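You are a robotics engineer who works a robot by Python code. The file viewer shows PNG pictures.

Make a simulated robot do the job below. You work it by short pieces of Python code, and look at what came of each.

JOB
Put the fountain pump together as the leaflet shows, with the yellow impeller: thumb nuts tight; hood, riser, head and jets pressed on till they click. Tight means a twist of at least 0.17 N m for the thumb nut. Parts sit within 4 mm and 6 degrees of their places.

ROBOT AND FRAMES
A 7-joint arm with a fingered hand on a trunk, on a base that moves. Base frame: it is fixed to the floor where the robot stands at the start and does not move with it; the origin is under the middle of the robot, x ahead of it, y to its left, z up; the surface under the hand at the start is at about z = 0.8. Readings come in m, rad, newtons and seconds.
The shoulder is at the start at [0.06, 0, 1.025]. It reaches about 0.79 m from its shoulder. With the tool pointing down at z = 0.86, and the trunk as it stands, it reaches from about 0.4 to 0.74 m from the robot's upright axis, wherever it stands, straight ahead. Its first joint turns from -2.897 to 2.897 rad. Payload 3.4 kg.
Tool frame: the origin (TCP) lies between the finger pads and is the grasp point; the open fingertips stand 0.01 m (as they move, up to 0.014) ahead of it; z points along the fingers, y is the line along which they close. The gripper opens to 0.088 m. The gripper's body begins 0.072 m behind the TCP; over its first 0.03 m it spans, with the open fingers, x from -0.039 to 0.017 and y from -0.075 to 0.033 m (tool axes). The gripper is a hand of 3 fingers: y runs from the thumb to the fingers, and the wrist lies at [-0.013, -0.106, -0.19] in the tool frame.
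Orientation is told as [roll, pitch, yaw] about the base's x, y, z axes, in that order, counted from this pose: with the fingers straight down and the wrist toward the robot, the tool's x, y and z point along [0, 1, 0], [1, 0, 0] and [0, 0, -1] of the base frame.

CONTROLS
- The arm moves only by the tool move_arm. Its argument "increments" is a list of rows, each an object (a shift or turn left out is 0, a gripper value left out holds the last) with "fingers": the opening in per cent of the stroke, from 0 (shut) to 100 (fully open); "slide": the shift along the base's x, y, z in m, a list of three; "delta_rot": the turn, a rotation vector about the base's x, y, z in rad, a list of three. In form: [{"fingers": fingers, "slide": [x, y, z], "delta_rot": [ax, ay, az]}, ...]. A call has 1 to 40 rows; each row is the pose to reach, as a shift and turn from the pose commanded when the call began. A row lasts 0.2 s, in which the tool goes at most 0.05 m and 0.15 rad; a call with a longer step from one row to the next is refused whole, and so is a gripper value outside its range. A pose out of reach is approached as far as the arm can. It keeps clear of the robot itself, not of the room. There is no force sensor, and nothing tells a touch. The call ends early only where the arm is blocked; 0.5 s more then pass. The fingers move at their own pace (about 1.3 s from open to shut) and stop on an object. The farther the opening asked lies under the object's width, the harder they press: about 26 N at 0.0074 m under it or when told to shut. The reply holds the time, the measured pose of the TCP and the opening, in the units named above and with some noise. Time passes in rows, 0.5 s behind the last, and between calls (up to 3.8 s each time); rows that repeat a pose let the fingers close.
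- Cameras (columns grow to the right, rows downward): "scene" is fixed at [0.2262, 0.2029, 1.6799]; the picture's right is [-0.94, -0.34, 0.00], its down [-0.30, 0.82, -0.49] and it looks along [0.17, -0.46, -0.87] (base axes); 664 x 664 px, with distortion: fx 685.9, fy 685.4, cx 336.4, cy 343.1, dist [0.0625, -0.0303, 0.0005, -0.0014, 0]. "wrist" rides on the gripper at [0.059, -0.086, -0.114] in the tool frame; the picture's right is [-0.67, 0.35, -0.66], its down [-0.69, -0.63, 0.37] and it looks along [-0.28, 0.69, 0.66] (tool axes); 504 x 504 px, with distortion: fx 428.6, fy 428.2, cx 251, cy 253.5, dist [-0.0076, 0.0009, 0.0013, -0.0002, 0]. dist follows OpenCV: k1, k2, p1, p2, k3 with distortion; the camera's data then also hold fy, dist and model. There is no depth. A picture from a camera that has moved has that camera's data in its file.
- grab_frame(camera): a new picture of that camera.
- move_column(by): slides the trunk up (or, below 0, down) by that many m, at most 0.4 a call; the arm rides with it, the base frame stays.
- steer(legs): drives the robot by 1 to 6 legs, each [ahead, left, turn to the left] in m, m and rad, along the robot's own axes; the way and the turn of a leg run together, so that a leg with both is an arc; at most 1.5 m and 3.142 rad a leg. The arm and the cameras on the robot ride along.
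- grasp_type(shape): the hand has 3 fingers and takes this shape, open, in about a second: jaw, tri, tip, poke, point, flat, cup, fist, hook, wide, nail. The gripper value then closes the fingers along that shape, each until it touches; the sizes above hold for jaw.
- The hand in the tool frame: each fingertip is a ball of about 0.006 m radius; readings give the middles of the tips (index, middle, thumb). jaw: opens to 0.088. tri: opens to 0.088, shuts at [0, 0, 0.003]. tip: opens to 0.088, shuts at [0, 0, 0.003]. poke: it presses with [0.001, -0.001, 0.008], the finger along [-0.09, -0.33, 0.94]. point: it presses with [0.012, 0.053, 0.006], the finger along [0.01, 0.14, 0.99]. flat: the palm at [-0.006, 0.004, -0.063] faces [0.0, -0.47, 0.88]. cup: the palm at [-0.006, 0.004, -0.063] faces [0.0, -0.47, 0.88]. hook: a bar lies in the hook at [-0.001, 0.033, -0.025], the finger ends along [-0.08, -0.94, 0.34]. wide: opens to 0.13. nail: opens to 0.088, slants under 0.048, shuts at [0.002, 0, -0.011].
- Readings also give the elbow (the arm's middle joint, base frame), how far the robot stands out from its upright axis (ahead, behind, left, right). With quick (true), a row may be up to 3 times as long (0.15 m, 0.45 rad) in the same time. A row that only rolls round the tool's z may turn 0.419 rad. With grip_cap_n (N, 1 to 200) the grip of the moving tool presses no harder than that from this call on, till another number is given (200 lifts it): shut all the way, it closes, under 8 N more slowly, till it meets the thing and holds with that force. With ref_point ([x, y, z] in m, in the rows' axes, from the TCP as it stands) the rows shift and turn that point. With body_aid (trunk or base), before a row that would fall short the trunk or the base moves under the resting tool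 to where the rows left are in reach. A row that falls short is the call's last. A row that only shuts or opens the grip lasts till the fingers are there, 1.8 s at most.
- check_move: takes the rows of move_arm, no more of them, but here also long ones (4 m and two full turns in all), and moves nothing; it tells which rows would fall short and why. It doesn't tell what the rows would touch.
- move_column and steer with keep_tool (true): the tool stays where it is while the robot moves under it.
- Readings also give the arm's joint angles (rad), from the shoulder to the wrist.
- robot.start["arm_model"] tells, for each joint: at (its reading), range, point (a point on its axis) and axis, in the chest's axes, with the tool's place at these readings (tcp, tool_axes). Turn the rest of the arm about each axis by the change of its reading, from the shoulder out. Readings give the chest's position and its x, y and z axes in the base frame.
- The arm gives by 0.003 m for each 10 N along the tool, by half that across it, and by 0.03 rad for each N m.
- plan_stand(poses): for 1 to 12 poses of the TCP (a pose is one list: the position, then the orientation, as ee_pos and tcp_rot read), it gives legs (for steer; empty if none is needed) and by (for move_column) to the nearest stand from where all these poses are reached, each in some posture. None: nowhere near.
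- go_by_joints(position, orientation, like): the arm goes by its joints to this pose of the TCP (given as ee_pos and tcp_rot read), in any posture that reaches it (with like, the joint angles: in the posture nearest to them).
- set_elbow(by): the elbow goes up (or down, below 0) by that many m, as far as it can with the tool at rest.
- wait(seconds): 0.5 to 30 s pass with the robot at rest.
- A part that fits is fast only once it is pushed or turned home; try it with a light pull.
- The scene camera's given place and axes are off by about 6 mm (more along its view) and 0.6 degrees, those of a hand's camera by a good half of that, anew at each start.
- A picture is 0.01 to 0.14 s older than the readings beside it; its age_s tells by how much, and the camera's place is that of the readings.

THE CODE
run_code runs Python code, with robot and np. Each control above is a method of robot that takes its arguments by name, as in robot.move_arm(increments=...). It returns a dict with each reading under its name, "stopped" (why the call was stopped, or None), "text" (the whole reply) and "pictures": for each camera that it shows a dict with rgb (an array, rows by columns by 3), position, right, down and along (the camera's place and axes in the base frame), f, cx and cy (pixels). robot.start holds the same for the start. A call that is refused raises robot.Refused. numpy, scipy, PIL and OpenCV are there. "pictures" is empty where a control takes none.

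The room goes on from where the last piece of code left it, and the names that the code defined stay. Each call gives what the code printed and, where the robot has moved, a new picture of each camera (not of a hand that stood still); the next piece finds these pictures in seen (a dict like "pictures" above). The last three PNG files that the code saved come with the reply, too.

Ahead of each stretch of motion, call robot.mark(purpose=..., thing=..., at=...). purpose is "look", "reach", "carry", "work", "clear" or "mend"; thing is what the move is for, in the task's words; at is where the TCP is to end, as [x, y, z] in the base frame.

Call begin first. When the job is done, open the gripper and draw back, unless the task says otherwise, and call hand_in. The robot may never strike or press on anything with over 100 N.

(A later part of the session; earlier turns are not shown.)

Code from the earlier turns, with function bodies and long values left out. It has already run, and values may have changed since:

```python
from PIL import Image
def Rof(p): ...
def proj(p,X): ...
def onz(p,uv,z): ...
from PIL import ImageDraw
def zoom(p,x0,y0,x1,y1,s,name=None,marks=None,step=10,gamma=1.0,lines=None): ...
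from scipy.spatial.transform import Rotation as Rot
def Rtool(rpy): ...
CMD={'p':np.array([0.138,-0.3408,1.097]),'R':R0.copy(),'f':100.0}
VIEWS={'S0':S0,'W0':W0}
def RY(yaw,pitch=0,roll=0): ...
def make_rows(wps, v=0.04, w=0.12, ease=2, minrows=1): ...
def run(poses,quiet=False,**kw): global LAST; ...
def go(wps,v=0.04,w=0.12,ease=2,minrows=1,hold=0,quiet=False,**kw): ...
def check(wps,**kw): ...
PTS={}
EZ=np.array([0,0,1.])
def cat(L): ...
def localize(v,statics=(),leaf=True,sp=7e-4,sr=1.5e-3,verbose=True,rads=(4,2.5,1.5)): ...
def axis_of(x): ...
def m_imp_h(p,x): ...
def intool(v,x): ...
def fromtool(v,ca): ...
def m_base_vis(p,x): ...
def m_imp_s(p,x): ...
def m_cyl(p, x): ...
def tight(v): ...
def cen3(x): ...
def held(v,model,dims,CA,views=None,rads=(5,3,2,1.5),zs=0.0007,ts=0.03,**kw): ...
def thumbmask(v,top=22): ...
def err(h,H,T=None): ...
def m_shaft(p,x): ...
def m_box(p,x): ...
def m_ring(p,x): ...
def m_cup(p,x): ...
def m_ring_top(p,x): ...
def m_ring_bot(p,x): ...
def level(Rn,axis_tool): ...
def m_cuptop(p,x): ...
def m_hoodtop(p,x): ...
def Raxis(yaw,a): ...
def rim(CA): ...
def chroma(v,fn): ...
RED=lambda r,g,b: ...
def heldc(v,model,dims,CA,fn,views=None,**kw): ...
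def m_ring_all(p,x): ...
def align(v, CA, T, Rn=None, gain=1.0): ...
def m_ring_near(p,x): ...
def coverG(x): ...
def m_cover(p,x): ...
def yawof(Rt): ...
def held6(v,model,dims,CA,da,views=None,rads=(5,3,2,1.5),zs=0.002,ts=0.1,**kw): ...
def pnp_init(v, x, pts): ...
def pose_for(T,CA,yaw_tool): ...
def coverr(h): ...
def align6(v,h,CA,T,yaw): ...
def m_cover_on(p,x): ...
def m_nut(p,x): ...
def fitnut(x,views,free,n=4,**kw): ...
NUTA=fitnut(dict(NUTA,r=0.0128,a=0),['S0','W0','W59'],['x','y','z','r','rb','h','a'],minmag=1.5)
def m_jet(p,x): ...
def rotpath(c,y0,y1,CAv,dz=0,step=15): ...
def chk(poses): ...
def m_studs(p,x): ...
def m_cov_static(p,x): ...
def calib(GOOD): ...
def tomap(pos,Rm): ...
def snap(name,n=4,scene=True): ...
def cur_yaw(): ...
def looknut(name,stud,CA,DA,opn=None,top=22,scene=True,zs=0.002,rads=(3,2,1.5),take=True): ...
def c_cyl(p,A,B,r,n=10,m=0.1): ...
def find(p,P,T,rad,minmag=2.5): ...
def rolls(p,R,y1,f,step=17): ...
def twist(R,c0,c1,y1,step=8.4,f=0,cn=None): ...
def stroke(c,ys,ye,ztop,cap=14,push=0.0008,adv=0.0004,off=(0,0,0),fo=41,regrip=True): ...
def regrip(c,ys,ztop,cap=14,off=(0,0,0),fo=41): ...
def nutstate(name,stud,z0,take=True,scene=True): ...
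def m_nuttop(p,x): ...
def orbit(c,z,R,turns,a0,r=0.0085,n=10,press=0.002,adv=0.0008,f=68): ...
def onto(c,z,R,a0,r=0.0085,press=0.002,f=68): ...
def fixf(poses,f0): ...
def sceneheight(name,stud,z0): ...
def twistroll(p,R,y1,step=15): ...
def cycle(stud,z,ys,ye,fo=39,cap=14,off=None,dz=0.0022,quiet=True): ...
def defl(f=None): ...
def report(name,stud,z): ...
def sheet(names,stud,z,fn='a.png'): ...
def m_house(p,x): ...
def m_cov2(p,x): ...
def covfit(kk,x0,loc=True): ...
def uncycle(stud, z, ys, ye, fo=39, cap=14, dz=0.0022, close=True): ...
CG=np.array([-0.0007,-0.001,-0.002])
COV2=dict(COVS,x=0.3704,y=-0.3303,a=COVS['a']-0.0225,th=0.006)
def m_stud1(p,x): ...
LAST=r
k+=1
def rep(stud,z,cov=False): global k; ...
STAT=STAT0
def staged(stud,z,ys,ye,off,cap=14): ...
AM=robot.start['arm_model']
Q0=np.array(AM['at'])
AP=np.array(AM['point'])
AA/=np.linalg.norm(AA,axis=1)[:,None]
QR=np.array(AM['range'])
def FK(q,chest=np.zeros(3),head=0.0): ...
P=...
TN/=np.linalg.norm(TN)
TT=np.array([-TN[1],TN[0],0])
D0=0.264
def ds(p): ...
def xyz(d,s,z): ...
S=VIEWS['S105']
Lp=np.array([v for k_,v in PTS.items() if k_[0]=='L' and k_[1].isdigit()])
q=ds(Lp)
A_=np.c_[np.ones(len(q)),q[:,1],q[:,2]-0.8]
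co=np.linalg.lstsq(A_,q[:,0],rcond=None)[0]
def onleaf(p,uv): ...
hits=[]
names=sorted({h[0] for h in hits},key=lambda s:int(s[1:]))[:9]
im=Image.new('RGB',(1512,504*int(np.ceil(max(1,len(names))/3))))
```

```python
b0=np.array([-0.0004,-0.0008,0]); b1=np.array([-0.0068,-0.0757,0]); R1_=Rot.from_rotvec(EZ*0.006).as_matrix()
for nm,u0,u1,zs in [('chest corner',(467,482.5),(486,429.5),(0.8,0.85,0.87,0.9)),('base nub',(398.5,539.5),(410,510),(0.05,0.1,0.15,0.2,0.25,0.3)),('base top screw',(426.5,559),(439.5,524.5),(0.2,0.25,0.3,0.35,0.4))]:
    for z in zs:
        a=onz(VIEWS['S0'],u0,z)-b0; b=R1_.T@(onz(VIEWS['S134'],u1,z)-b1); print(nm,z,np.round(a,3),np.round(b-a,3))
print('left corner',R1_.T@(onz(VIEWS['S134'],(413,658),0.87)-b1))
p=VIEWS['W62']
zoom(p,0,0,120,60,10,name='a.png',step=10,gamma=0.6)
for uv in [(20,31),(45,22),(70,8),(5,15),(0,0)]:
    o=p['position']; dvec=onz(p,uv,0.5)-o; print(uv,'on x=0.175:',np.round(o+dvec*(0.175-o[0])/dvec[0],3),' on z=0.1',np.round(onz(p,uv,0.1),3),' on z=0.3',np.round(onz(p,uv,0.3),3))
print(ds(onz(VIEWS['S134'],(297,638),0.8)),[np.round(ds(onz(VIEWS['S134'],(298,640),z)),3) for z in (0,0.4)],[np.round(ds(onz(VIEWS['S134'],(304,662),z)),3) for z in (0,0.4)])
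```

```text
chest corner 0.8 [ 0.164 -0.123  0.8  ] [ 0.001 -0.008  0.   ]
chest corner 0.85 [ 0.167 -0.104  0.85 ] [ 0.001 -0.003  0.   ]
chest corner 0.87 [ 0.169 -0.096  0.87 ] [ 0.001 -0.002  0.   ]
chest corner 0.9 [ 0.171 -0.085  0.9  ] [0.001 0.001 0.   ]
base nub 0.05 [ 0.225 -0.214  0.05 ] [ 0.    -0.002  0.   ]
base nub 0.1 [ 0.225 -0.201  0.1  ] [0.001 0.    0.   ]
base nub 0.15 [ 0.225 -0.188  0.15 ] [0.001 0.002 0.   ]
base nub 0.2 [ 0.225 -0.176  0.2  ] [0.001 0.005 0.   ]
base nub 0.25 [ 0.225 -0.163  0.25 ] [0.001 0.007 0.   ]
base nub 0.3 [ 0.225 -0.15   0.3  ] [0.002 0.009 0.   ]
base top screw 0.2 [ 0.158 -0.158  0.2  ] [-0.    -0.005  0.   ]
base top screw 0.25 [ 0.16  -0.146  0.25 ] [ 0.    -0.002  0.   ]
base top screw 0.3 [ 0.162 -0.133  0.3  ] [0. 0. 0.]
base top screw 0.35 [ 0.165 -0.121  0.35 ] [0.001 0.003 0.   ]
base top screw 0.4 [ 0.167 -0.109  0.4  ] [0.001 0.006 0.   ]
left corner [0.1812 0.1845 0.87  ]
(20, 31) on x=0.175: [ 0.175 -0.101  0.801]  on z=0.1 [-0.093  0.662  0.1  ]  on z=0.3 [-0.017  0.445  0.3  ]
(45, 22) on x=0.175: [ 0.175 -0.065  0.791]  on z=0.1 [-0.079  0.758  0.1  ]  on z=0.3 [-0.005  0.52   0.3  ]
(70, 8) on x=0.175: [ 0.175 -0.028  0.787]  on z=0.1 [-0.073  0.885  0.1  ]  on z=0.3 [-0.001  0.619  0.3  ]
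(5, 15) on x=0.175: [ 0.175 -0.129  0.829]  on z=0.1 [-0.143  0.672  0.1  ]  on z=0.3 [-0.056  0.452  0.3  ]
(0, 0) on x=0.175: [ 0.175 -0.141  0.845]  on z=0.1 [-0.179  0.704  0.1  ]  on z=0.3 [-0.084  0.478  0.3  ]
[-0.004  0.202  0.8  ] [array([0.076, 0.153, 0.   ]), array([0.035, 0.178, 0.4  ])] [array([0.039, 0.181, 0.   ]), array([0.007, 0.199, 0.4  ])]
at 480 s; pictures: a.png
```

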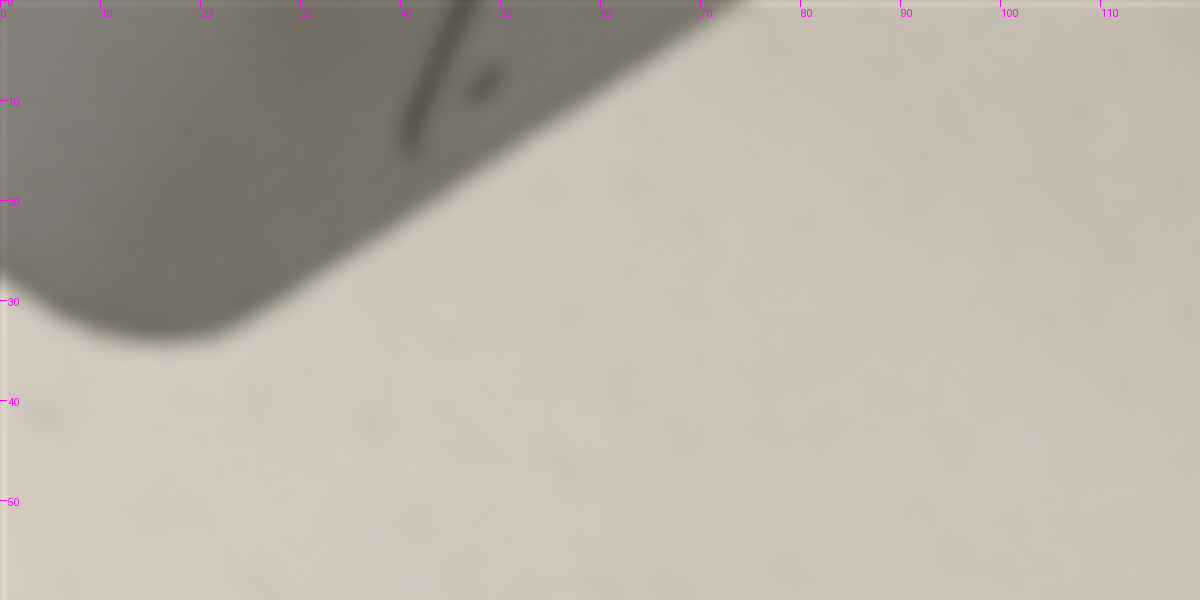

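```python
def seg(a,b,ra,rb,n): return [(a+(b-a)*s,ra+(rb-ra)*s) for s in np.linspace(0,1,n)]
def handsph(t,Rt,half=0.026):
    T=lambda *v: t+Rt@np.array(v)
    S=seg(T(-0.013,-0.064,-0.134),T(-0.013,-0.045,-0.109),0.031,0.031,3)
    S+=seg(T(-0.010,-0.035,-0.095),T(-0.003,0.012,-0.066),0.027,0.020,4)
    for x in (0.008,-0.011):
        S+=seg(T(x*1.2,0.02,-0.06),T(x,half*0.5+0.026,-0.028),0.010,0.009,4)+seg(T(x,half*0.5+0.026,-0.028),T(x*0.7,half,0.003),0.008,0.0065,5)
    S+=seg(T(0,-0.03,-0.075),T(0,-half*0.4-0.026,-0.035),0.018,0.011,4)+seg(T(0,-half*0.4-0.026,-0.035),T(0,-half,0.003),0.009,0.0065,5)
    S+=seg(T(0.059,-0.086,-0.114),T(0.064,-0.098,-0.126),0.02,0.02,2)+seg(T(0.06,-0.095,-0.125),T(0.01,-0.07,-0.135),0.012,0.014,4)
    return S
def armsph(q,chest,head,half=0.026):
    P,A,t,Rt=FK(q,chest,head)
    S=seg(P[1],P[2],0.065,0.055,3)+seg(P[2],P[3],0.05,0.045,5)+seg(P[3]-A[3]*0.025,P[3]+A[3]*0.025,0.05,0.05,3)+seg(P[3],P[4],0.045,0.04,4)+seg(P[4],P[5],0.038,0.033,9)+seg(P[5]-A[5]*0.016,P[5]+A[5]*0.016,0.036,0.036,3)+seg(P[5],P[6],0.033,0.031,4)
    return S+handsph(t,Rt,half)
def drawsph(v,S,fn,box,s=3):
    p=VIEWS[v]; im=zoom(p,*box,s,step=0); d=ImageDraw.Draw(im)
    for c,r in S:
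        u,w=proj(p,c)[0]; rr=r*686/((c-p['position'])@np.array(p['along']))*s; u=(u-box[0])*s; w=(w-box[1])*s; d.ellipse([u-rr,w-rr,u+rr,w+rr],outline=(255,0,255))
    im.save(fn)
for v,fn,box in [('S106','a.png',(370,90,664,400)),('S97','b.png',(330,190,664,480))]:
    r=VIEWS[v]['rd']; drawsph(v,armsph(r['joint angles'],r['chest position'],r['robot x, y, heading'][2],half=0.024 if v=='S106' else 0.015),fn,box,3.5)
```

```text
at 480 s; pictures: a.png, b.png
```

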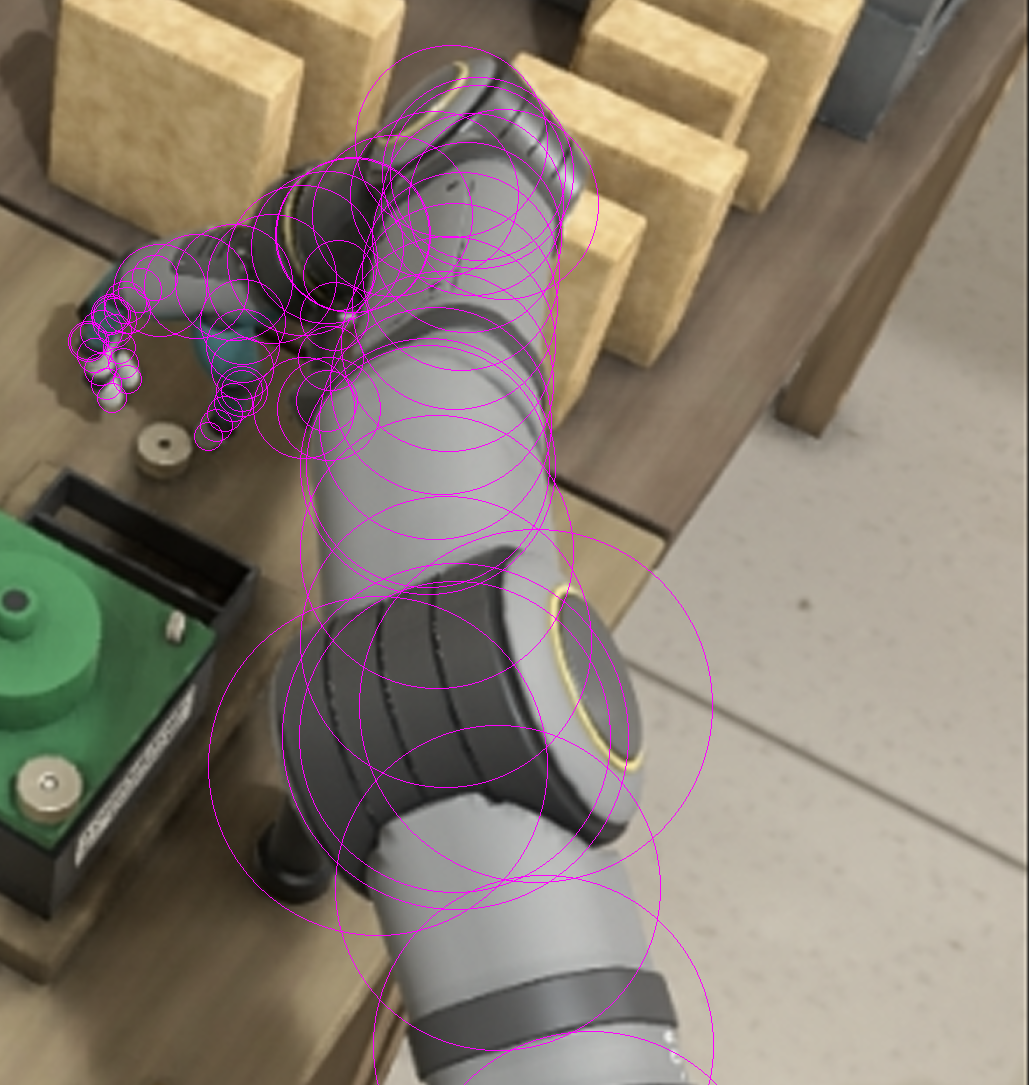

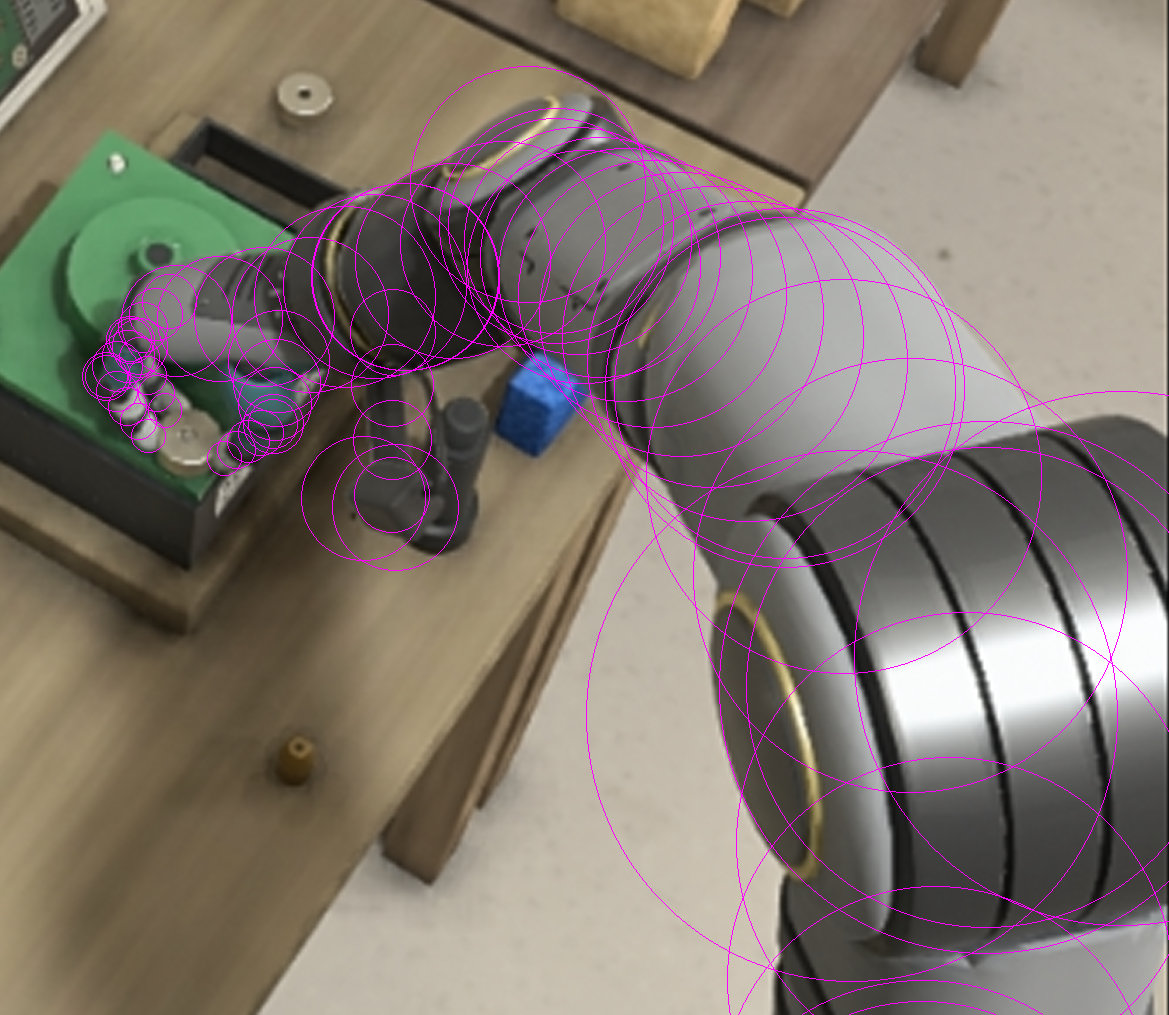

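```python
def boxd(P,c,h,R=None):
    q=(P-c) if R is None else (P-c)@R; a=np.abs(q)-h
    return np.linalg.norm(np.maximum(a,0),axis=1)+np.minimum(a.max(1),0)
RT=np.c_[TN,TT,EZ]
la=np.arctan(0.3646); RL=RT@Rot.from_rotvec([0,la,0]).as_matrix()
def Rz_(a): return Rot.from_rotvec(EZ*a).as_matrix()
OBS={'leaf':lambda P:boxd(P,xyz(0.3179+0.3646*0.1435+0.002,-0.198,0.9435),np.array([0.003,0.21,0.154]),RL),
 'foot':lambda P:boxd(P,xyz(0.393,-0.198,0.801),np.array([0.074,0.21,0.002]),RT),
 'wall':lambda P:0.577-(P@TN-D0),
 'tray':lambda P:boxd(P,xyz(0.46,0.137,0.812),np.array([0.078,0.082,0.014]),RT),
 'hood':lambda P:boxd(P,np.array([0.555,-0.084,0.817]),np.array([0.05,0.03,0.018]),Rz_(-0.2918)),
 'pump':lambda P:np.minimum(boxd(P,np.array([0.3702,-0.3303,0.85]),np.array([0.062,0.062,0.052]),Rz_(-0.2414)),boxd(P,np.array([0.3702,-0.3303,0.9]),np.array([0.03,0.03,0.029]),Rz_(-0.2414))),
 'riser':lambda P:boxd(P,np.array([0.24,-0.331,0.842]),np.array([0.014,0.014,0.042])),
 'yel':lambda P:boxd(P,np.array([0.4617,0.0501,0.82]),np.array([0.045,0.011,0.021]),Rz_(-2.159)),
 'head':lambda P:boxd(P,np.array([0.363,0.04,0.825]),np.array([0.045,0.045,0.03])),
 'table':lambda P:P[:,2]-0.8}
def clear(S,keys=None):
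    P=np.array([c for c,r in S]); r=np.array([r for c,r in S]); return {k_:float((f(P)-r).min()) for k_,f in OBS.items() if keys is None or k_ in keys}
def IK(p,R,q,chest,head,n=30,null=None):
    q=np.array(q,float)
    for i in range(n):
        P,A,t,Rt=FK(q,chest,head); e=np.r_[p-t,0.2*Rot.from_matrix(R@Rt.T).as_rotvec()]
        if np.linalg.norm(e)<2e-5: break
        J=np.r_[np.cross(A,t-P).T,0.2*A.T]; dq=J.T@np.linalg.solve(J@J.T+1e-5*np.eye(6),e); m=np.abs(dq).max()
        q=np.clip(q+dq*min(1,0.3/m),QR[:,0],QR[:,1])
    return q,np.linalg.norm(e)
def follow(poses,q,chest,head,verbose=True,half=0.026,every=1,keys=None):
    worst={}; out=[]
    for i,ps in enumerate(poses):
        q,e=IK(ps[0],ps[1],q,chest,head); c=clear(armsph(q,chest,head,half),keys); out.append(q)
        for k_,v in c.items():
            if v<worst.get(k_,(9,))[0]: worst[k_]=(round(v,3),i)
        if e>1e-3: print('row',i,'short',round(e,4))
    if verbose: print({k_:v for k_,v in worst.items() if v[0]<0.06},'q',np.round(q,2))
    return out
NUTC=np.array([0.763,-0.200,0.814])
def Rlean(yaw,lean,ldir):
    # lean the tool's tip toward the world direction ldir (deg)
    u=np.array([np.cos(np.radians(ldir)),np.sin(np.radians(ldir)),0]); return Rot.from_rotvec(np.cross(u,EZ)*np.radians(lean)).as_matrix()@RY(yaw)
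for (bx,by,hd) in [(0.063,0.014,0.0)]:
  chest=np.array([bx,by,1.025]); sh=chest+Rz_(hd)@AP[1]
  for yaw in (-45,-55,-65,-75,-85):
    for lean,ld in [(0,0),(8,-15),(12,-15),(16,-15),(12,15),(16,15),(20,15)]:
        R=Rlean(yaw,lean,ld); p=NUTC-R@CG; w=p+R@np.array([-0.013,-0.106,-0.19]); L=np.linalg.norm(w-sh)
        if L>0.572: continue
        q,e=IK(p,R,[0.1,1.0,0,0.6,0.6,1.0,-0.8],chest,hd,100); c=clear(armsph(q,chest,hd))
        print(yaw,lean,ld,'L',round(L,3),'e',round(e,4),{k_:round(v,3) for k_,v in c.items() if v<0.04},np.round(q,2))
```

```text
-45 8 -15 L 0.552 e 0.0 {'leaf': -0.018, 'foot': 0.029, 'wall': 0.008, 'tray': 0.028, 'table': -0.0} [-0.08  1.35 -0.88  0.81  0.68  0.51  0.41]
-45 12 -15 L 0.541 e 0.0 {'leaf': -0.019, 'foot': 0.028, 'wall': 0.011, 'tray': 0.027, 'table': -0.002} [-0.14  1.34 -0.91  0.94  0.82  0.39  0.32]
-45 16 -15 L 0.53 e 0.0 {'leaf': -0.018, 'foot': 0.027, 'wall': 0.013, 'tray': 0.026, 'table': -0.003} [-0.2   1.34 -0.96  1.03  1.04  0.3   0.16]
-45 12 15 L 0.545 e 0.0 {'leaf': -0.036, 'foot': 0.029, 'wall': 0.01, 'tray': 0.031, 'table': 0.0} [-0.03  1.28 -0.76  0.9   0.78  0.43  0.27]
-45 16 15 L 0.535 e 0.0 {'leaf': -0.034, 'foot': 0.028, 'wall': 0.011, 'tray': 0.031, 'table': -0.001} [-0.03  1.24 -0.7   0.99  0.9   0.32  0.13]
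-45 20 15 L 0.527 e 0.0 {'leaf': -0.033, 'foot': 0.027, 'wall': 0.013, 'tray': 0.032, 'table': -0.001} [-0.01  1.19 -0.62  1.07  1.1   0.22 -0.1 ]
-55 8 -15 L 0.56 e 0.0 {'leaf': 0.0, 'foot': 0.032, 'wall': 0.011, 'tray': 0.024, 'table': -0.0} [-0.09  1.44 -1.02  0.69  0.65  0.65  0.72]
-55 12 -15 L 0.549 e 0.0 {'leaf': -0.002, 'foot': 0.032, 'wall': 0.013, 'tray': 0.023, 'table': -0.001} [-0.17  1.43 -1.09  0.84  0.79  0.54  0.66]
-55 16 -15 L 0.539 e 0.0 {'leaf': -0.003, 'foot': 0.03, 'wall': 0.016, 'tray': 0.022, 'table': -0.002} [-0.24  1.46 -1.15  0.95  0.96  0.45  0.57]
-55 12 15 L 0.552 e 0.0 {'leaf': -0.021, 'foot': 0.032, 'wall': 0.012, 'tray': 0.027, 'table': 0.001} [-0.08  1.37 -0.92  0.8   0.73  0.56  0.61]
-55 16 15 L 0.543 e 0.0 {'leaf': -0.028, 'foot': 0.032, 'wall': 0.014, 'tray': 0.027, 'table': 0.001} [-0.11  1.33 -0.91  0.91  0.85  0.46  0.51]
-55 20 15 L 0.534 e 0.0 {'leaf': -0.032, 'foot': 0.031, 'wall': 0.016, 'tray': 0.028, 'table': 0.0} [-0.12  1.3  -0.87  1.01  0.99  0.36  0.37]
-65 12 -15 L 0.561 e 0.0 {'leaf': 0.015, 'foot': 0.036, 'wall': 0.017, 'tray': 0.019, 'table': -0.001} [-0.14  1.51 -1.2   0.69  0.74  0.71  0.96]
-65 16 -15 L 0.55 e 0.0 {'leaf': 0.013, 'foot': 0.035, 'wall': 0.019, 'tray': 0.018, 'table': -0.002} [-0.23  1.53 -1.27  0.83  0.88  0.61  0.91]
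-65 12 15 L 0.563 e 0.0 {'leaf': -0.003, 'foot': 0.037, 'wall': 0.016, 'tray': 0.024, 'table': 0.002} [-0.06  1.45 -1.04  0.64  0.68  0.73  0.91]
-65 16 15 L 0.553 e 0.0 {'leaf': -0.013, 'foot': 0.036, 'wall': 0.018, 'tray': 0.024, 'table': 0.002} [-0.12  1.42 -1.04  0.79  0.79  0.61  0.83]
-65 20 15 L 0.543 e 0.0 {'leaf': -0.02, 'foot': 0.035, 'wall': 0.019, 'tray': 0.025, 'table': 0.002} [-0.16  1.39 -1.03  0.91  0.9   0.51  0.75]
-75 16 -15 L 0.564 e 0.0 {'leaf': 0.028, 'foot': 0.04, 'wall': 0.024, 'tray': 0.016, 'table': -0.001} [-0.15  1.58 -1.36  0.63  0.81  0.8   1.2 ]
-75 16 15 L 0.566 e 0.0 {'leaf': 0.003, 'wall': 0.022, 'tray': 0.022, 'table': 0.001} [-0.06  1.49 -1.12  0.59  0.72  0.81  1.13]
-75 20 15 L 0.556 e 0.0 {'leaf': -0.006, 'wall': 0.024, 'tray': 0.022, 'table': 0.0} [-0.13  1.46 -1.12  0.76  0.82  0.69  1.06]
-85 20 15 L 0.57 e 0.0 {'leaf': 0.008, 'wall': 0.029, 'tray': 0.02, 'table': -0.001} [-0.02  1.52 -1.18  0.49  0.75  0.9   1.35]
at 480 s; pictures: none, as the robot has not moved
```

```python
def rrect(x0,x1,y0,y1,r,n=6):
    P=[]
    for cx,cy,a0 in [(x1-r,y1-r,0),(x0+r,y1-r,90),(x0+r,y0+r,180),(x1-r,y0+r,270)]:
        for a in np.radians(np.linspace(a0,a0+90,n)): P.append((cx+r*np.cos(a),cy+r*np.sin(a),0))
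    return np.array(P)
CHP=rrect(-0.15,0.178,-0.102,0.2,0.012)
LEGS=np.array([xyz(d,s,0) for d in (0.028,0.05,0.075) for s in (0.178,0.2,0.222,0.26,0.28,0.305,-0.455,-0.48,-0.5,-0.53,-0.56)])
def standclear(bx,by,hd):
    b=np.array([bx,by,0]); ch=-(ds(b+CHP@Rz_(hd).T)[:,0]).max()
    q=(LEGS-b)@Rz_(hd); a=np.abs(q[:,:2])-np.array([0.25-0.06,0.24-0.06]); lg=(np.linalg.norm(np.maximum(a,0),axis=1)+np.minimum(a.max(1),0)-0.06).min()
    return ch,lg
print(standclear(0,0,0),standclear(0.063,0.014,0))
stands=[]
for hrel in (-30,-20,-10,0,10,15,25,35,45,60):
    hd=np.radians(hrel-14.8)
    for s in np.arange(-0.12,0.42,0.03):
        for d in np.arange(-0.17,-0.36,-0.004):
            b=xyz(d,s,0); ch,lg=standclear(b[0],b[1],hd)
            if ch>0.008 and lg>0.012: break
        sh=ds(b+Rz_(hd)@AP[1]); stands.append((hrel,round(s,2),round(d,3),b[0],b[1],hd,sh[0],sh[1]))
st=np.array(stands)
# pareto: best shoulder depth for each lateral bin
for s0 in np.arange(-0.1,0.42,0.04):
    m=(st[:,7]>=s0)&(st[:,7]<s0+0.04)
    if m.any(): i=np.argmax(np.where(m,st[:,6],-9)); print(np.round(st[i],3))
```

```text
(np.float64(0.06855748808782444), np.float64(0.07773531961915747)) (np.float64(0.011209756815350913), np.float64(0.014735319619157472))
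[ 0.    -0.09  -0.19   0.049 -0.106 -0.258 -0.129 -0.09 ]
[10.    -0.06  -0.202  0.045 -0.074 -0.084 -0.142 -0.049]
[10.    -0.03  -0.202  0.052 -0.045 -0.084 -0.142 -0.019]
[15.     0.03  -0.206  0.064  0.014  0.003 -0.147  0.046]
[25.     0.06  -0.21   0.068  0.044  0.178 -0.155  0.086]
[15.     0.09  -0.222  0.064  0.076  0.003 -0.163  0.106]
[10.     0.15  -0.234  0.067  0.137 -0.084 -0.174  0.161]
[ 0.     0.21  -0.238  0.079  0.196 -0.258 -0.177  0.21 ]
[ 0.     0.24  -0.238  0.086  0.225 -0.258 -0.177  0.24 ]
[ 0.     0.27  -0.238  0.094  0.254 -0.258 -0.177  0.27 ]
[ 0.     0.33  -0.234  0.113  0.311 -0.258 -0.173  0.33 ]
[-10.      0.39   -0.226   0.136   0.367  -0.433  -0.166   0.379]
[-10.      0.42   -0.218   0.152   0.394  -0.433  -0.158   0.409]
at 480 s; pictures: none, as the robot has not moved
```

```python
def best_grasp(X,stand,CGv=CG,yaws=range(-30,-121,-10),leans=(0,6,12,18,24,30),lds=(-75,-45,-15,15,45),Lmax=0.566,top=2,half=0.024,zc=1.025,q0=[0.1,1.0,0,0.6,0.6,1.0,-0.8]):
    bx,by,hd=stand; chest=np.array([bx,by,zc]); sh=chest+Rz_(hd)@AP[1]; out=[]
    for yaw in yaws:
        for lean in leans:
            for ld in (lds if lean else (0,)):
                R=Rlean(yaw,lean,ld); p=X-R@CGv; w=p+R@np.array([-0.013,-0.106,-0.19]); L=np.linalg.norm(w-sh)
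                if L>Lmax: continue
                q,e=IK(p,R,q0,chest,hd,60)
                if e>1e-3: continue
                c=clear(armsph(q,chest,hd,half),['leaf','wall','tray','foot']); m=min(c.values())
                out.append((min(m,0.018)-0.0004*lean,yaw,lean,ld,round(L,3),{k_:round(v,3) for k_,v in c.items()},np.round(q,2)))
    out.sort(key=lambda a:-a[0])
    for o in out[:top]: print('   ',o[1:])
    return out
for stand in [(0.049,-0.106,-0.258),(0.064,0.014,0.003),(0.068,0.044,0.178),(0.064,0.076,0.003),(0.067,0.137,-0.084),(0.079,0.196,-0.258),(0.094,0.254,-0.258)]:
    print(stand); best_grasp(NUTC,stand,zc=1.0)
```

```text
(0.049, -0.106, -0.258)
    (-70, 18, -15, np.float64(0.556), {'leaf': 0.022, 'foot': 0.037, 'wall': 0.023, 'tray': 0.017}, array([-0.71,  1.54, -1.37,  0.75,  0.71,  0.85,  1.33]))
    (-60, 18, -45, np.float64(0.557), {'leaf': 0.036, 'foot': 0.033, 'wall': 0.018, 'tray': 0.015}, array([-0.73,  1.6 , -1.45,  0.73,  0.69,  0.84,  1.18]))
(0.064, 0.014, 0.003)
    (-70, 12, -15, np.float64(0.565), {'leaf': 0.023, 'foot': 0.039, 'wall': 0.02, 'tray': 0.019}, array([-0.11,  1.48, -1.2 ,  0.61,  0.66,  0.83,  1.08]))
    (-60, 12, -45, np.float64(0.559), {'leaf': 0.027, 'foot': 0.034, 'wall': 0.015, 'tray': 0.018}, array([-0.17,  1.48, -1.22,  0.71,  0.66,  0.72,  0.88]))
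(0.068, 0.044, 0.178)
    (-60, 12, -45, np.float64(0.565), {'leaf': 0.026, 'foot': 0.034, 'wall': 0.015, 'tray': 0.018}, array([ 0.12,  1.51, -1.25,  0.61,  0.73,  0.72,  0.82]))
    (-70, 18, -15, np.float64(0.555), {'leaf': 0.019, 'foot': 0.037, 'wall': 0.023, 'tray': 0.017}, array([ 0.04,  1.54, -1.36,  0.77,  0.95,  0.67,  0.93]))
(0.064, 0.076, 0.003)
    (-70, 18, -15, np.float64(0.564), {'leaf': 0.02, 'foot': 0.037, 'wall': 0.023, 'tray': 0.017}, array([-0.02,  1.53, -1.29,  0.63,  0.84,  0.68,  0.99]))
    (-60, 18, -45, np.float64(0.56), {'leaf': 0.033, 'foot': 0.033, 'wall': 0.018, 'tray': 0.015}, array([-0.09,  1.57, -1.37,  0.69,  0.85,  0.61,  0.81]))
(0.067, 0.137, -0.084)
    (-50, 24, -45, np.float64(0.556), {'leaf': 0.024, 'foot': 0.026, 'wall': 0.018, 'tray': 0.017}, array([-0.1 ,  1.6 , -1.37,  0.76,  1.18,  0.37,  0.34]))
    (-70, 24, -15, np.float64(0.566), {'leaf': 0.019, 'foot': 0.035, 'wall': 0.026, 'tray': 0.016}, array([-0.  ,  1.57, -1.34,  0.6 ,  0.99,  0.55,  0.92]))
(0.079, 0.196, -0.258)
    (-40, 30, -45, np.float64(0.554), {'leaf': 0.021, 'foot': 0.019, 'wall': 0.02, 'tray': 0.019}, array([ 0.17,  1.28, -0.18,  0.79,  1.24, -0.16, -1.03]))
    (-70, 30, -15, np.float64(0.565), {'leaf': 0.019, 'foot': 0.032, 'wall': 0.026, 'tray': 0.015}, array([-0.1 ,  1.6 , -1.34,  0.62,  1.16,  0.4 ,  0.78]))
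(0.094, 0.254, -0.258)
at 480 s; pictures: none, as the robot has not moved
```

```python
robot.mark(purpose='clear',thing='second thumb nut',at=[0.405,-0.385,0.96])
p=CMD['p']
poses=[(p,CMD['R'],42),(p+EZ*0.002,RY(-19),42),(p+EZ*0.014,RY(-17),42),(p+np.array([0,0.002,0.035]),RY(-19),42),(p+np.array([-0.004,0.006,0.055]),RY(-23),42),(p+np.array([-0.008,0.01,0.063]),RY(-26),42)]
run(poses,grip_cap_n=14)
kk=str(k); k+=1; snap(kk); localize('W'+kk,STAT,sp=1e-3,sr=2e-3)
xc=covfit(kk,COV2,loc=False)
robot.mark(purpose='reach',thing='third thumb nut',at=[float(a) for a in NUTC])
bx,by,hd=LAST['robot x, y, heading']; dl=Rz_(hd).T@np.array([0.063-bx,0.014-by,0])
r=robot.steer(legs=[[float(dl[0]),float(dl[1]),float(-hd)]]); print(r['text'])
b1=r['robot x, y, heading']; Rd=Rz_(b1[2]-hd)
CMD['p']=Rd@(CMD['p']-np.array([bx,by,0]))+np.array([b1[0],b1[1],0]); CMD['R']=Rd@CMD['R']; LAST=r
kk=str(k); k+=1; snap(kk); localize('W'+kk,STAT,sp=2e-3,sr=4e-3)
```

```text
t 482.2 ee [0.3965, -0.3775, 0.9624] rot [ -0.4  -0.6 -26. ] w 0.0378 cmd [ 0.3979 -0.3778  0.963 ] stopped None q [-0.105, 0.264, -1.035, 1.951, 0.901, 0.592, -1.04]
W135 leaf 90 edges 60 med 0.29 corr [ 0.4 -0.7  0.6  0.3 -0.5  0.1] sd [0.26 0.28 0.1 ] tool [ 0.3979 -0.3788  0.9628] tool-cmd mm [ 0.  -1.  -0.2] deg [-0.73 -0.39 -0.09]
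135 cover c [-0.7  0.6 -0.2] yaw -1.06 tilt [0.19 0.33] z FL,FR,BL,BR [0.8873, 0.8879, 0.8871, 0.8878]
t: 483.6
ee_pos: [0.4669, -0.2925, 0.9634]
tcp_rot: [-0.009, -0.007, -0.46]
gripper_width: 0.0378
shape: jaw
fingertips: [[0.0043, 0.0253, 0.0024], [-0.0091, 0.0256, 0.0026], [-0.0003, -0.0249, 0.002]]
joint angles: [-0.106, 0.269, -1.037, 1.946, 0.894, 0.597, -1.033]
elbow: [0.2114, -0.0083, 1.2723]
trunk travel left (down, up): [-0.498, 0.092]
robot x, y, heading: [0.0647, 0.0112, -0.004]
stands out: [0.45, 0.276, 0.265, 0.34]
chest position: [0.0654, 0.0128, 1.0259]
chest axes: [[1.0, -0.0059, 0.0003], [0.0059, 1.0, -0.0003], [-0.0003, 0.0003, 1.0]]
W136 leaf 90 edges 22 med 0.43 corr [-0.3  0.7  0.6  0.6 -0.6 -1.2] sd [0.17 0.13 0.06] tool [ 0.466  -0.2945  0.9622] tool-cmd mm [-0.3  0.4 -0.8] deg [-0.62 -0.07  0.12]
at 484 s; pictures: scene, wrist
```

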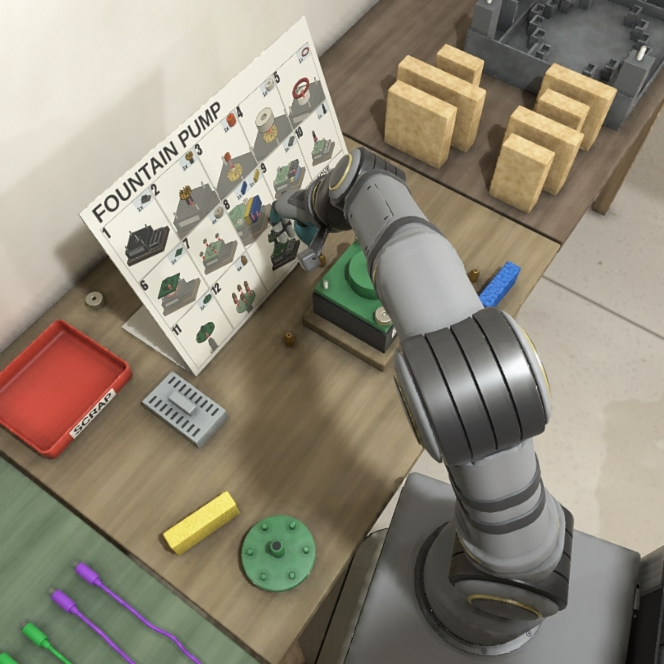

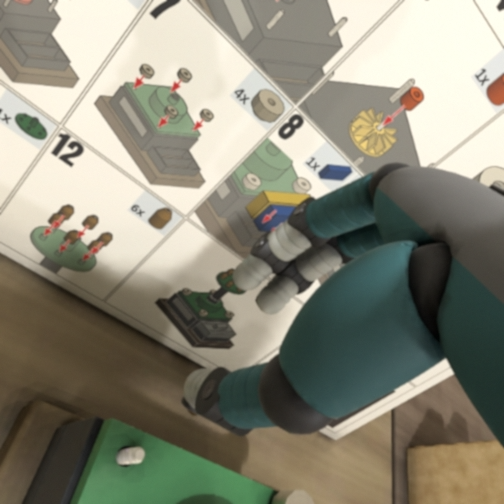

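```python
CMD['R']=Rot.from_rotvec(np.radians([-0.4,-0.15,0])).as_matrix()@CMD['R']
def state(): return np.array(LAST['joint angles']),np.array(LAST['chest position']),LAST['robot x, y, heading'][2]
RC=Rlean(-70,13,-15); pc=NUTC-RC@CG
wps=[(xyz(0.275,-0.02,0.965),Rlean(-45,4,-15),42),(xyz(0.36,0.085,0.945),Rlean(-62,10,-15),42),(xyz(0.46,0.062,0.915),Rlean(-70,13,-15),42),(pc+xyz(-0.022,0.025,0.075)-xyz(0,0,0),RC,42)]
rows=make_rows(wps,0.03,0.12,2,1); print(len(rows)); qs=follow(rows,*state())
r=check(wps)
q,ch,hd=state(); print(np.round(ds(FK(qs[-1],ch,hd)[0][[1,3,5]]),3))
```

```text
18
{'leaf': (0.029, 10), 'wall': (0.042, 17), 'tray': (0.049, 17), 'pump': (0.053, 0)} q [-0.31  1.28 -1.13  0.93  0.54  0.77  1.03]
every row is in reach
fingertips at the last pose, as now bent (base frame): [[0.762, -0.191, 0.888], [0.75, -0.196, 0.885], [0.741, -0.146, 0.881]]
[[-0.145  0.044  1.026]
 [ 0.085  0.155  1.087]
 [ 0.393  0.106  1.056]]
at 484 s; pictures: scene, wrist
```

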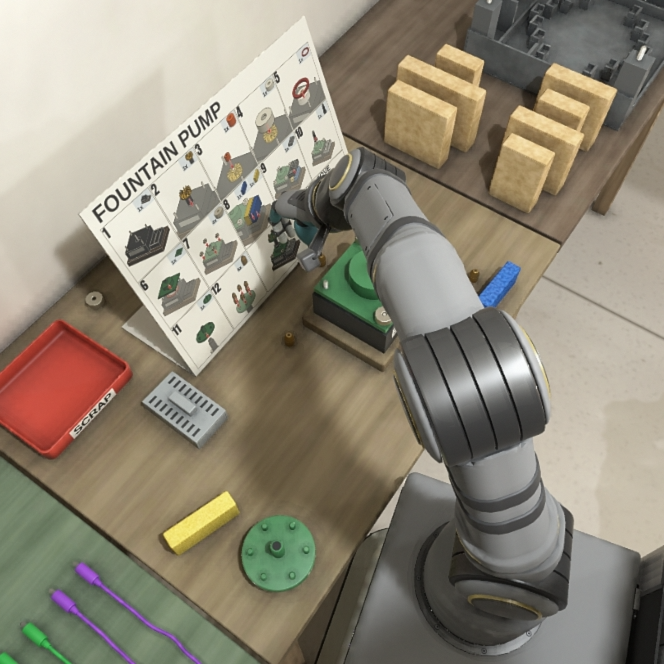

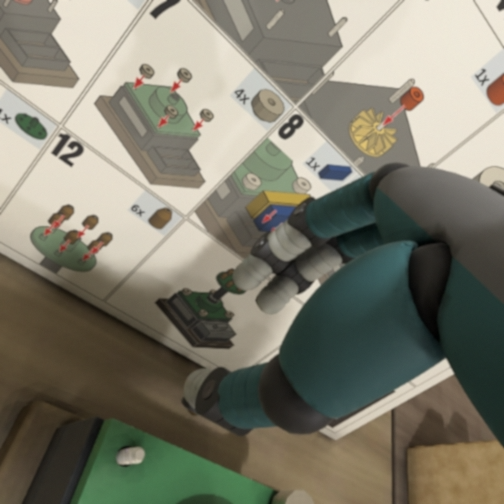

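```python
go(wps,v=0.03,w=0.12)
kk=str(k); k+=1; snap(kk,n=6)
print(clear(armsph(*state())))
Image.fromarray((255*(VIEWS['W'+kk]['rgb']/255.)**0.7).astype(np.uint8)).resize((1260,1260),Image.BICUBIC).save('a.png')
```

```text
t 487.8 ee [0.7498, -0.17, 0.8876] rot [ 10.3  -7.3 -70.6] w 0.0378 cmd [ 0.7495 -0.171   0.8873] stopped None q [-0.093, 1.058, -0.482, 0.918, -0.314, 0.75, 1.405]
{'leaf': 0.037372515231870504, 'foot': 0.08616598217565825, 'wall': 0.04164921277724299, 'tray': 0.05065313102583235, 'hood': 0.1454028561985558, 'pump': 0.2838509791731416, 'riser': 0.3076005620116079, 'yel': 0.2326913780616432, 'head': 0.18714263952861096, 'table': 0.0765900807164775}
at 488 s; pictures: scene, wrist, a.png
```

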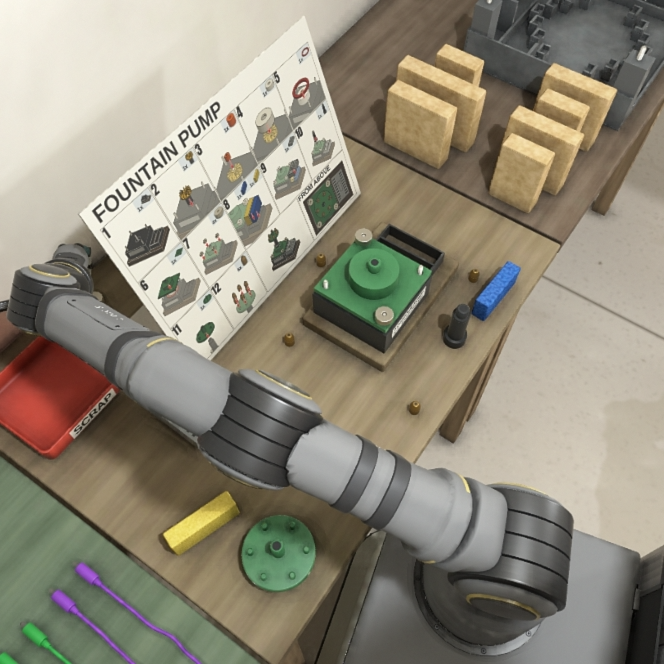

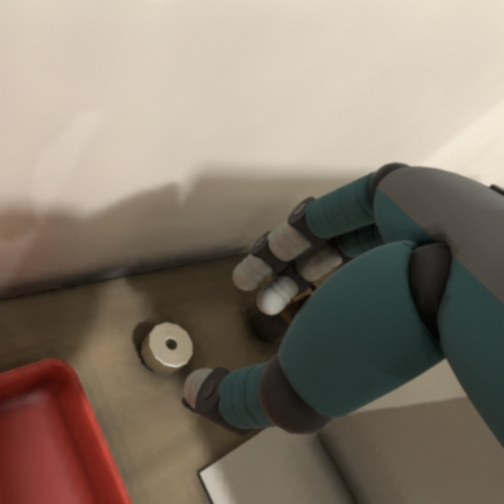

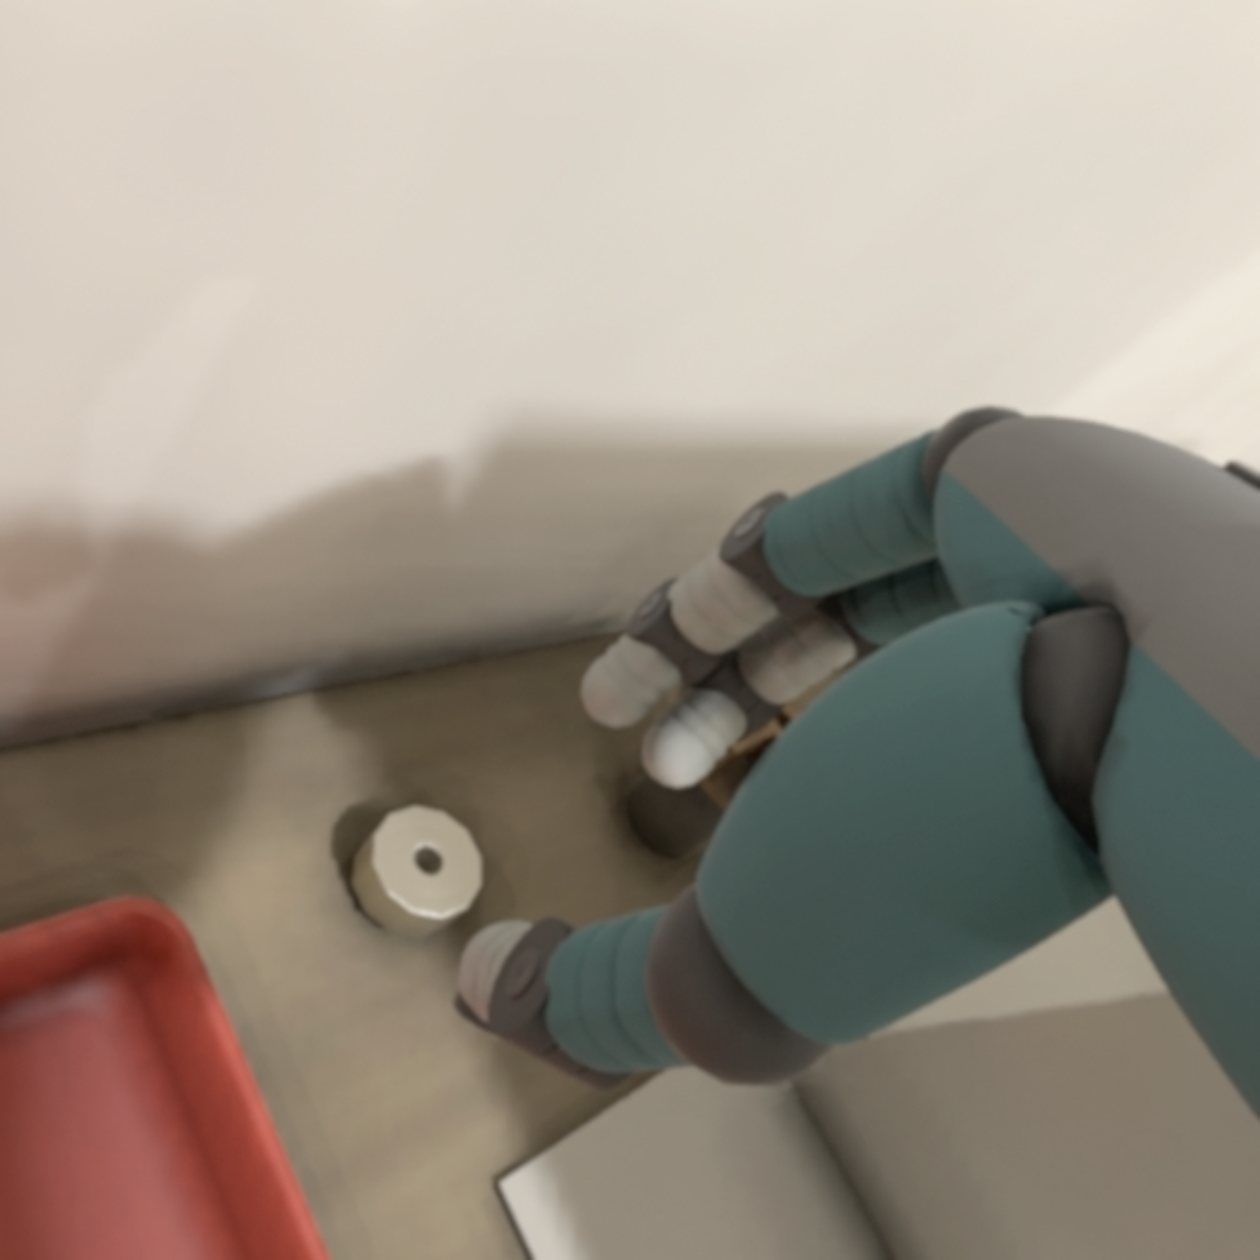

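```python
p=VIEWS['W137']
hc=fitnut(dict(NUTA,x=NUTC[0],y=NUTC[1],z=0.814,a=0),['W137'],['x','y','a'],n=4,minmag=1.5,rads=(8,5,3,2,1.5))
for nm,uv,z in [('foot corner',(199.5,472.5),0.803),('foot edge',(276,427),0.803),('prop foot a',(319,434),0.803),('prop foot b',(354,503),0.803),('imp',(268,326),0.803),('wall',(0,299),0.8),('wall',(230,256),0.8),('tray',(62,363),0.825),('tray',(128,500),0.825)]:
    print(nm,np.round(ds(onz(p,uv,z)),3))
s0=ds(onz(p,(319,434),0.803))[1]
def ons(p,uv,s0):
    o=ds(p['position']); a=ds(onz(p,uv,0.7)); return o+(a-o)*(s0-o[1])/(a[1]-o[1])
print([np.round(ons(p,uv,s0),3) for uv in [(333,417),(400,406),(466,398)]], ds(p['position']))
im=Image.new('RGB',(1500,750)); im.paste(zoom(p,220,250,340,370,6.25,step=20,gamma=0.5),(0,0)); im.paste(zoom(p,284,284,504,504,3.4,step=20,gamma=0.7),(750,0)); im.save('a.png')
```

```text
{'x': 0.7646, 'y': -0.1991, 'a': 0.0157} a deg 0.9 score 0.153
foot corner [0.466 0.012 0.803]
foot edge [ 0.463 -0.044  0.803]
prop foot a [ 0.446 -0.072  0.803]
prop foot b [ 0.406 -0.069  0.803]
imp [ 0.519 -0.08   0.803]
wall [0.577 0.066 0.8  ]
wall [ 0.577 -0.086  0.8  ]
tray [0.531 0.061 0.825]
tray [0.473 0.057 0.825]
[array([ 0.452, -0.072,  0.82 ]), array([ 0.442, -0.072,  0.863]), array([ 0.434, -0.072,  0.896])] [0.4773 0.1313 0.9971]
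at 488 s; pictures: a.png
```

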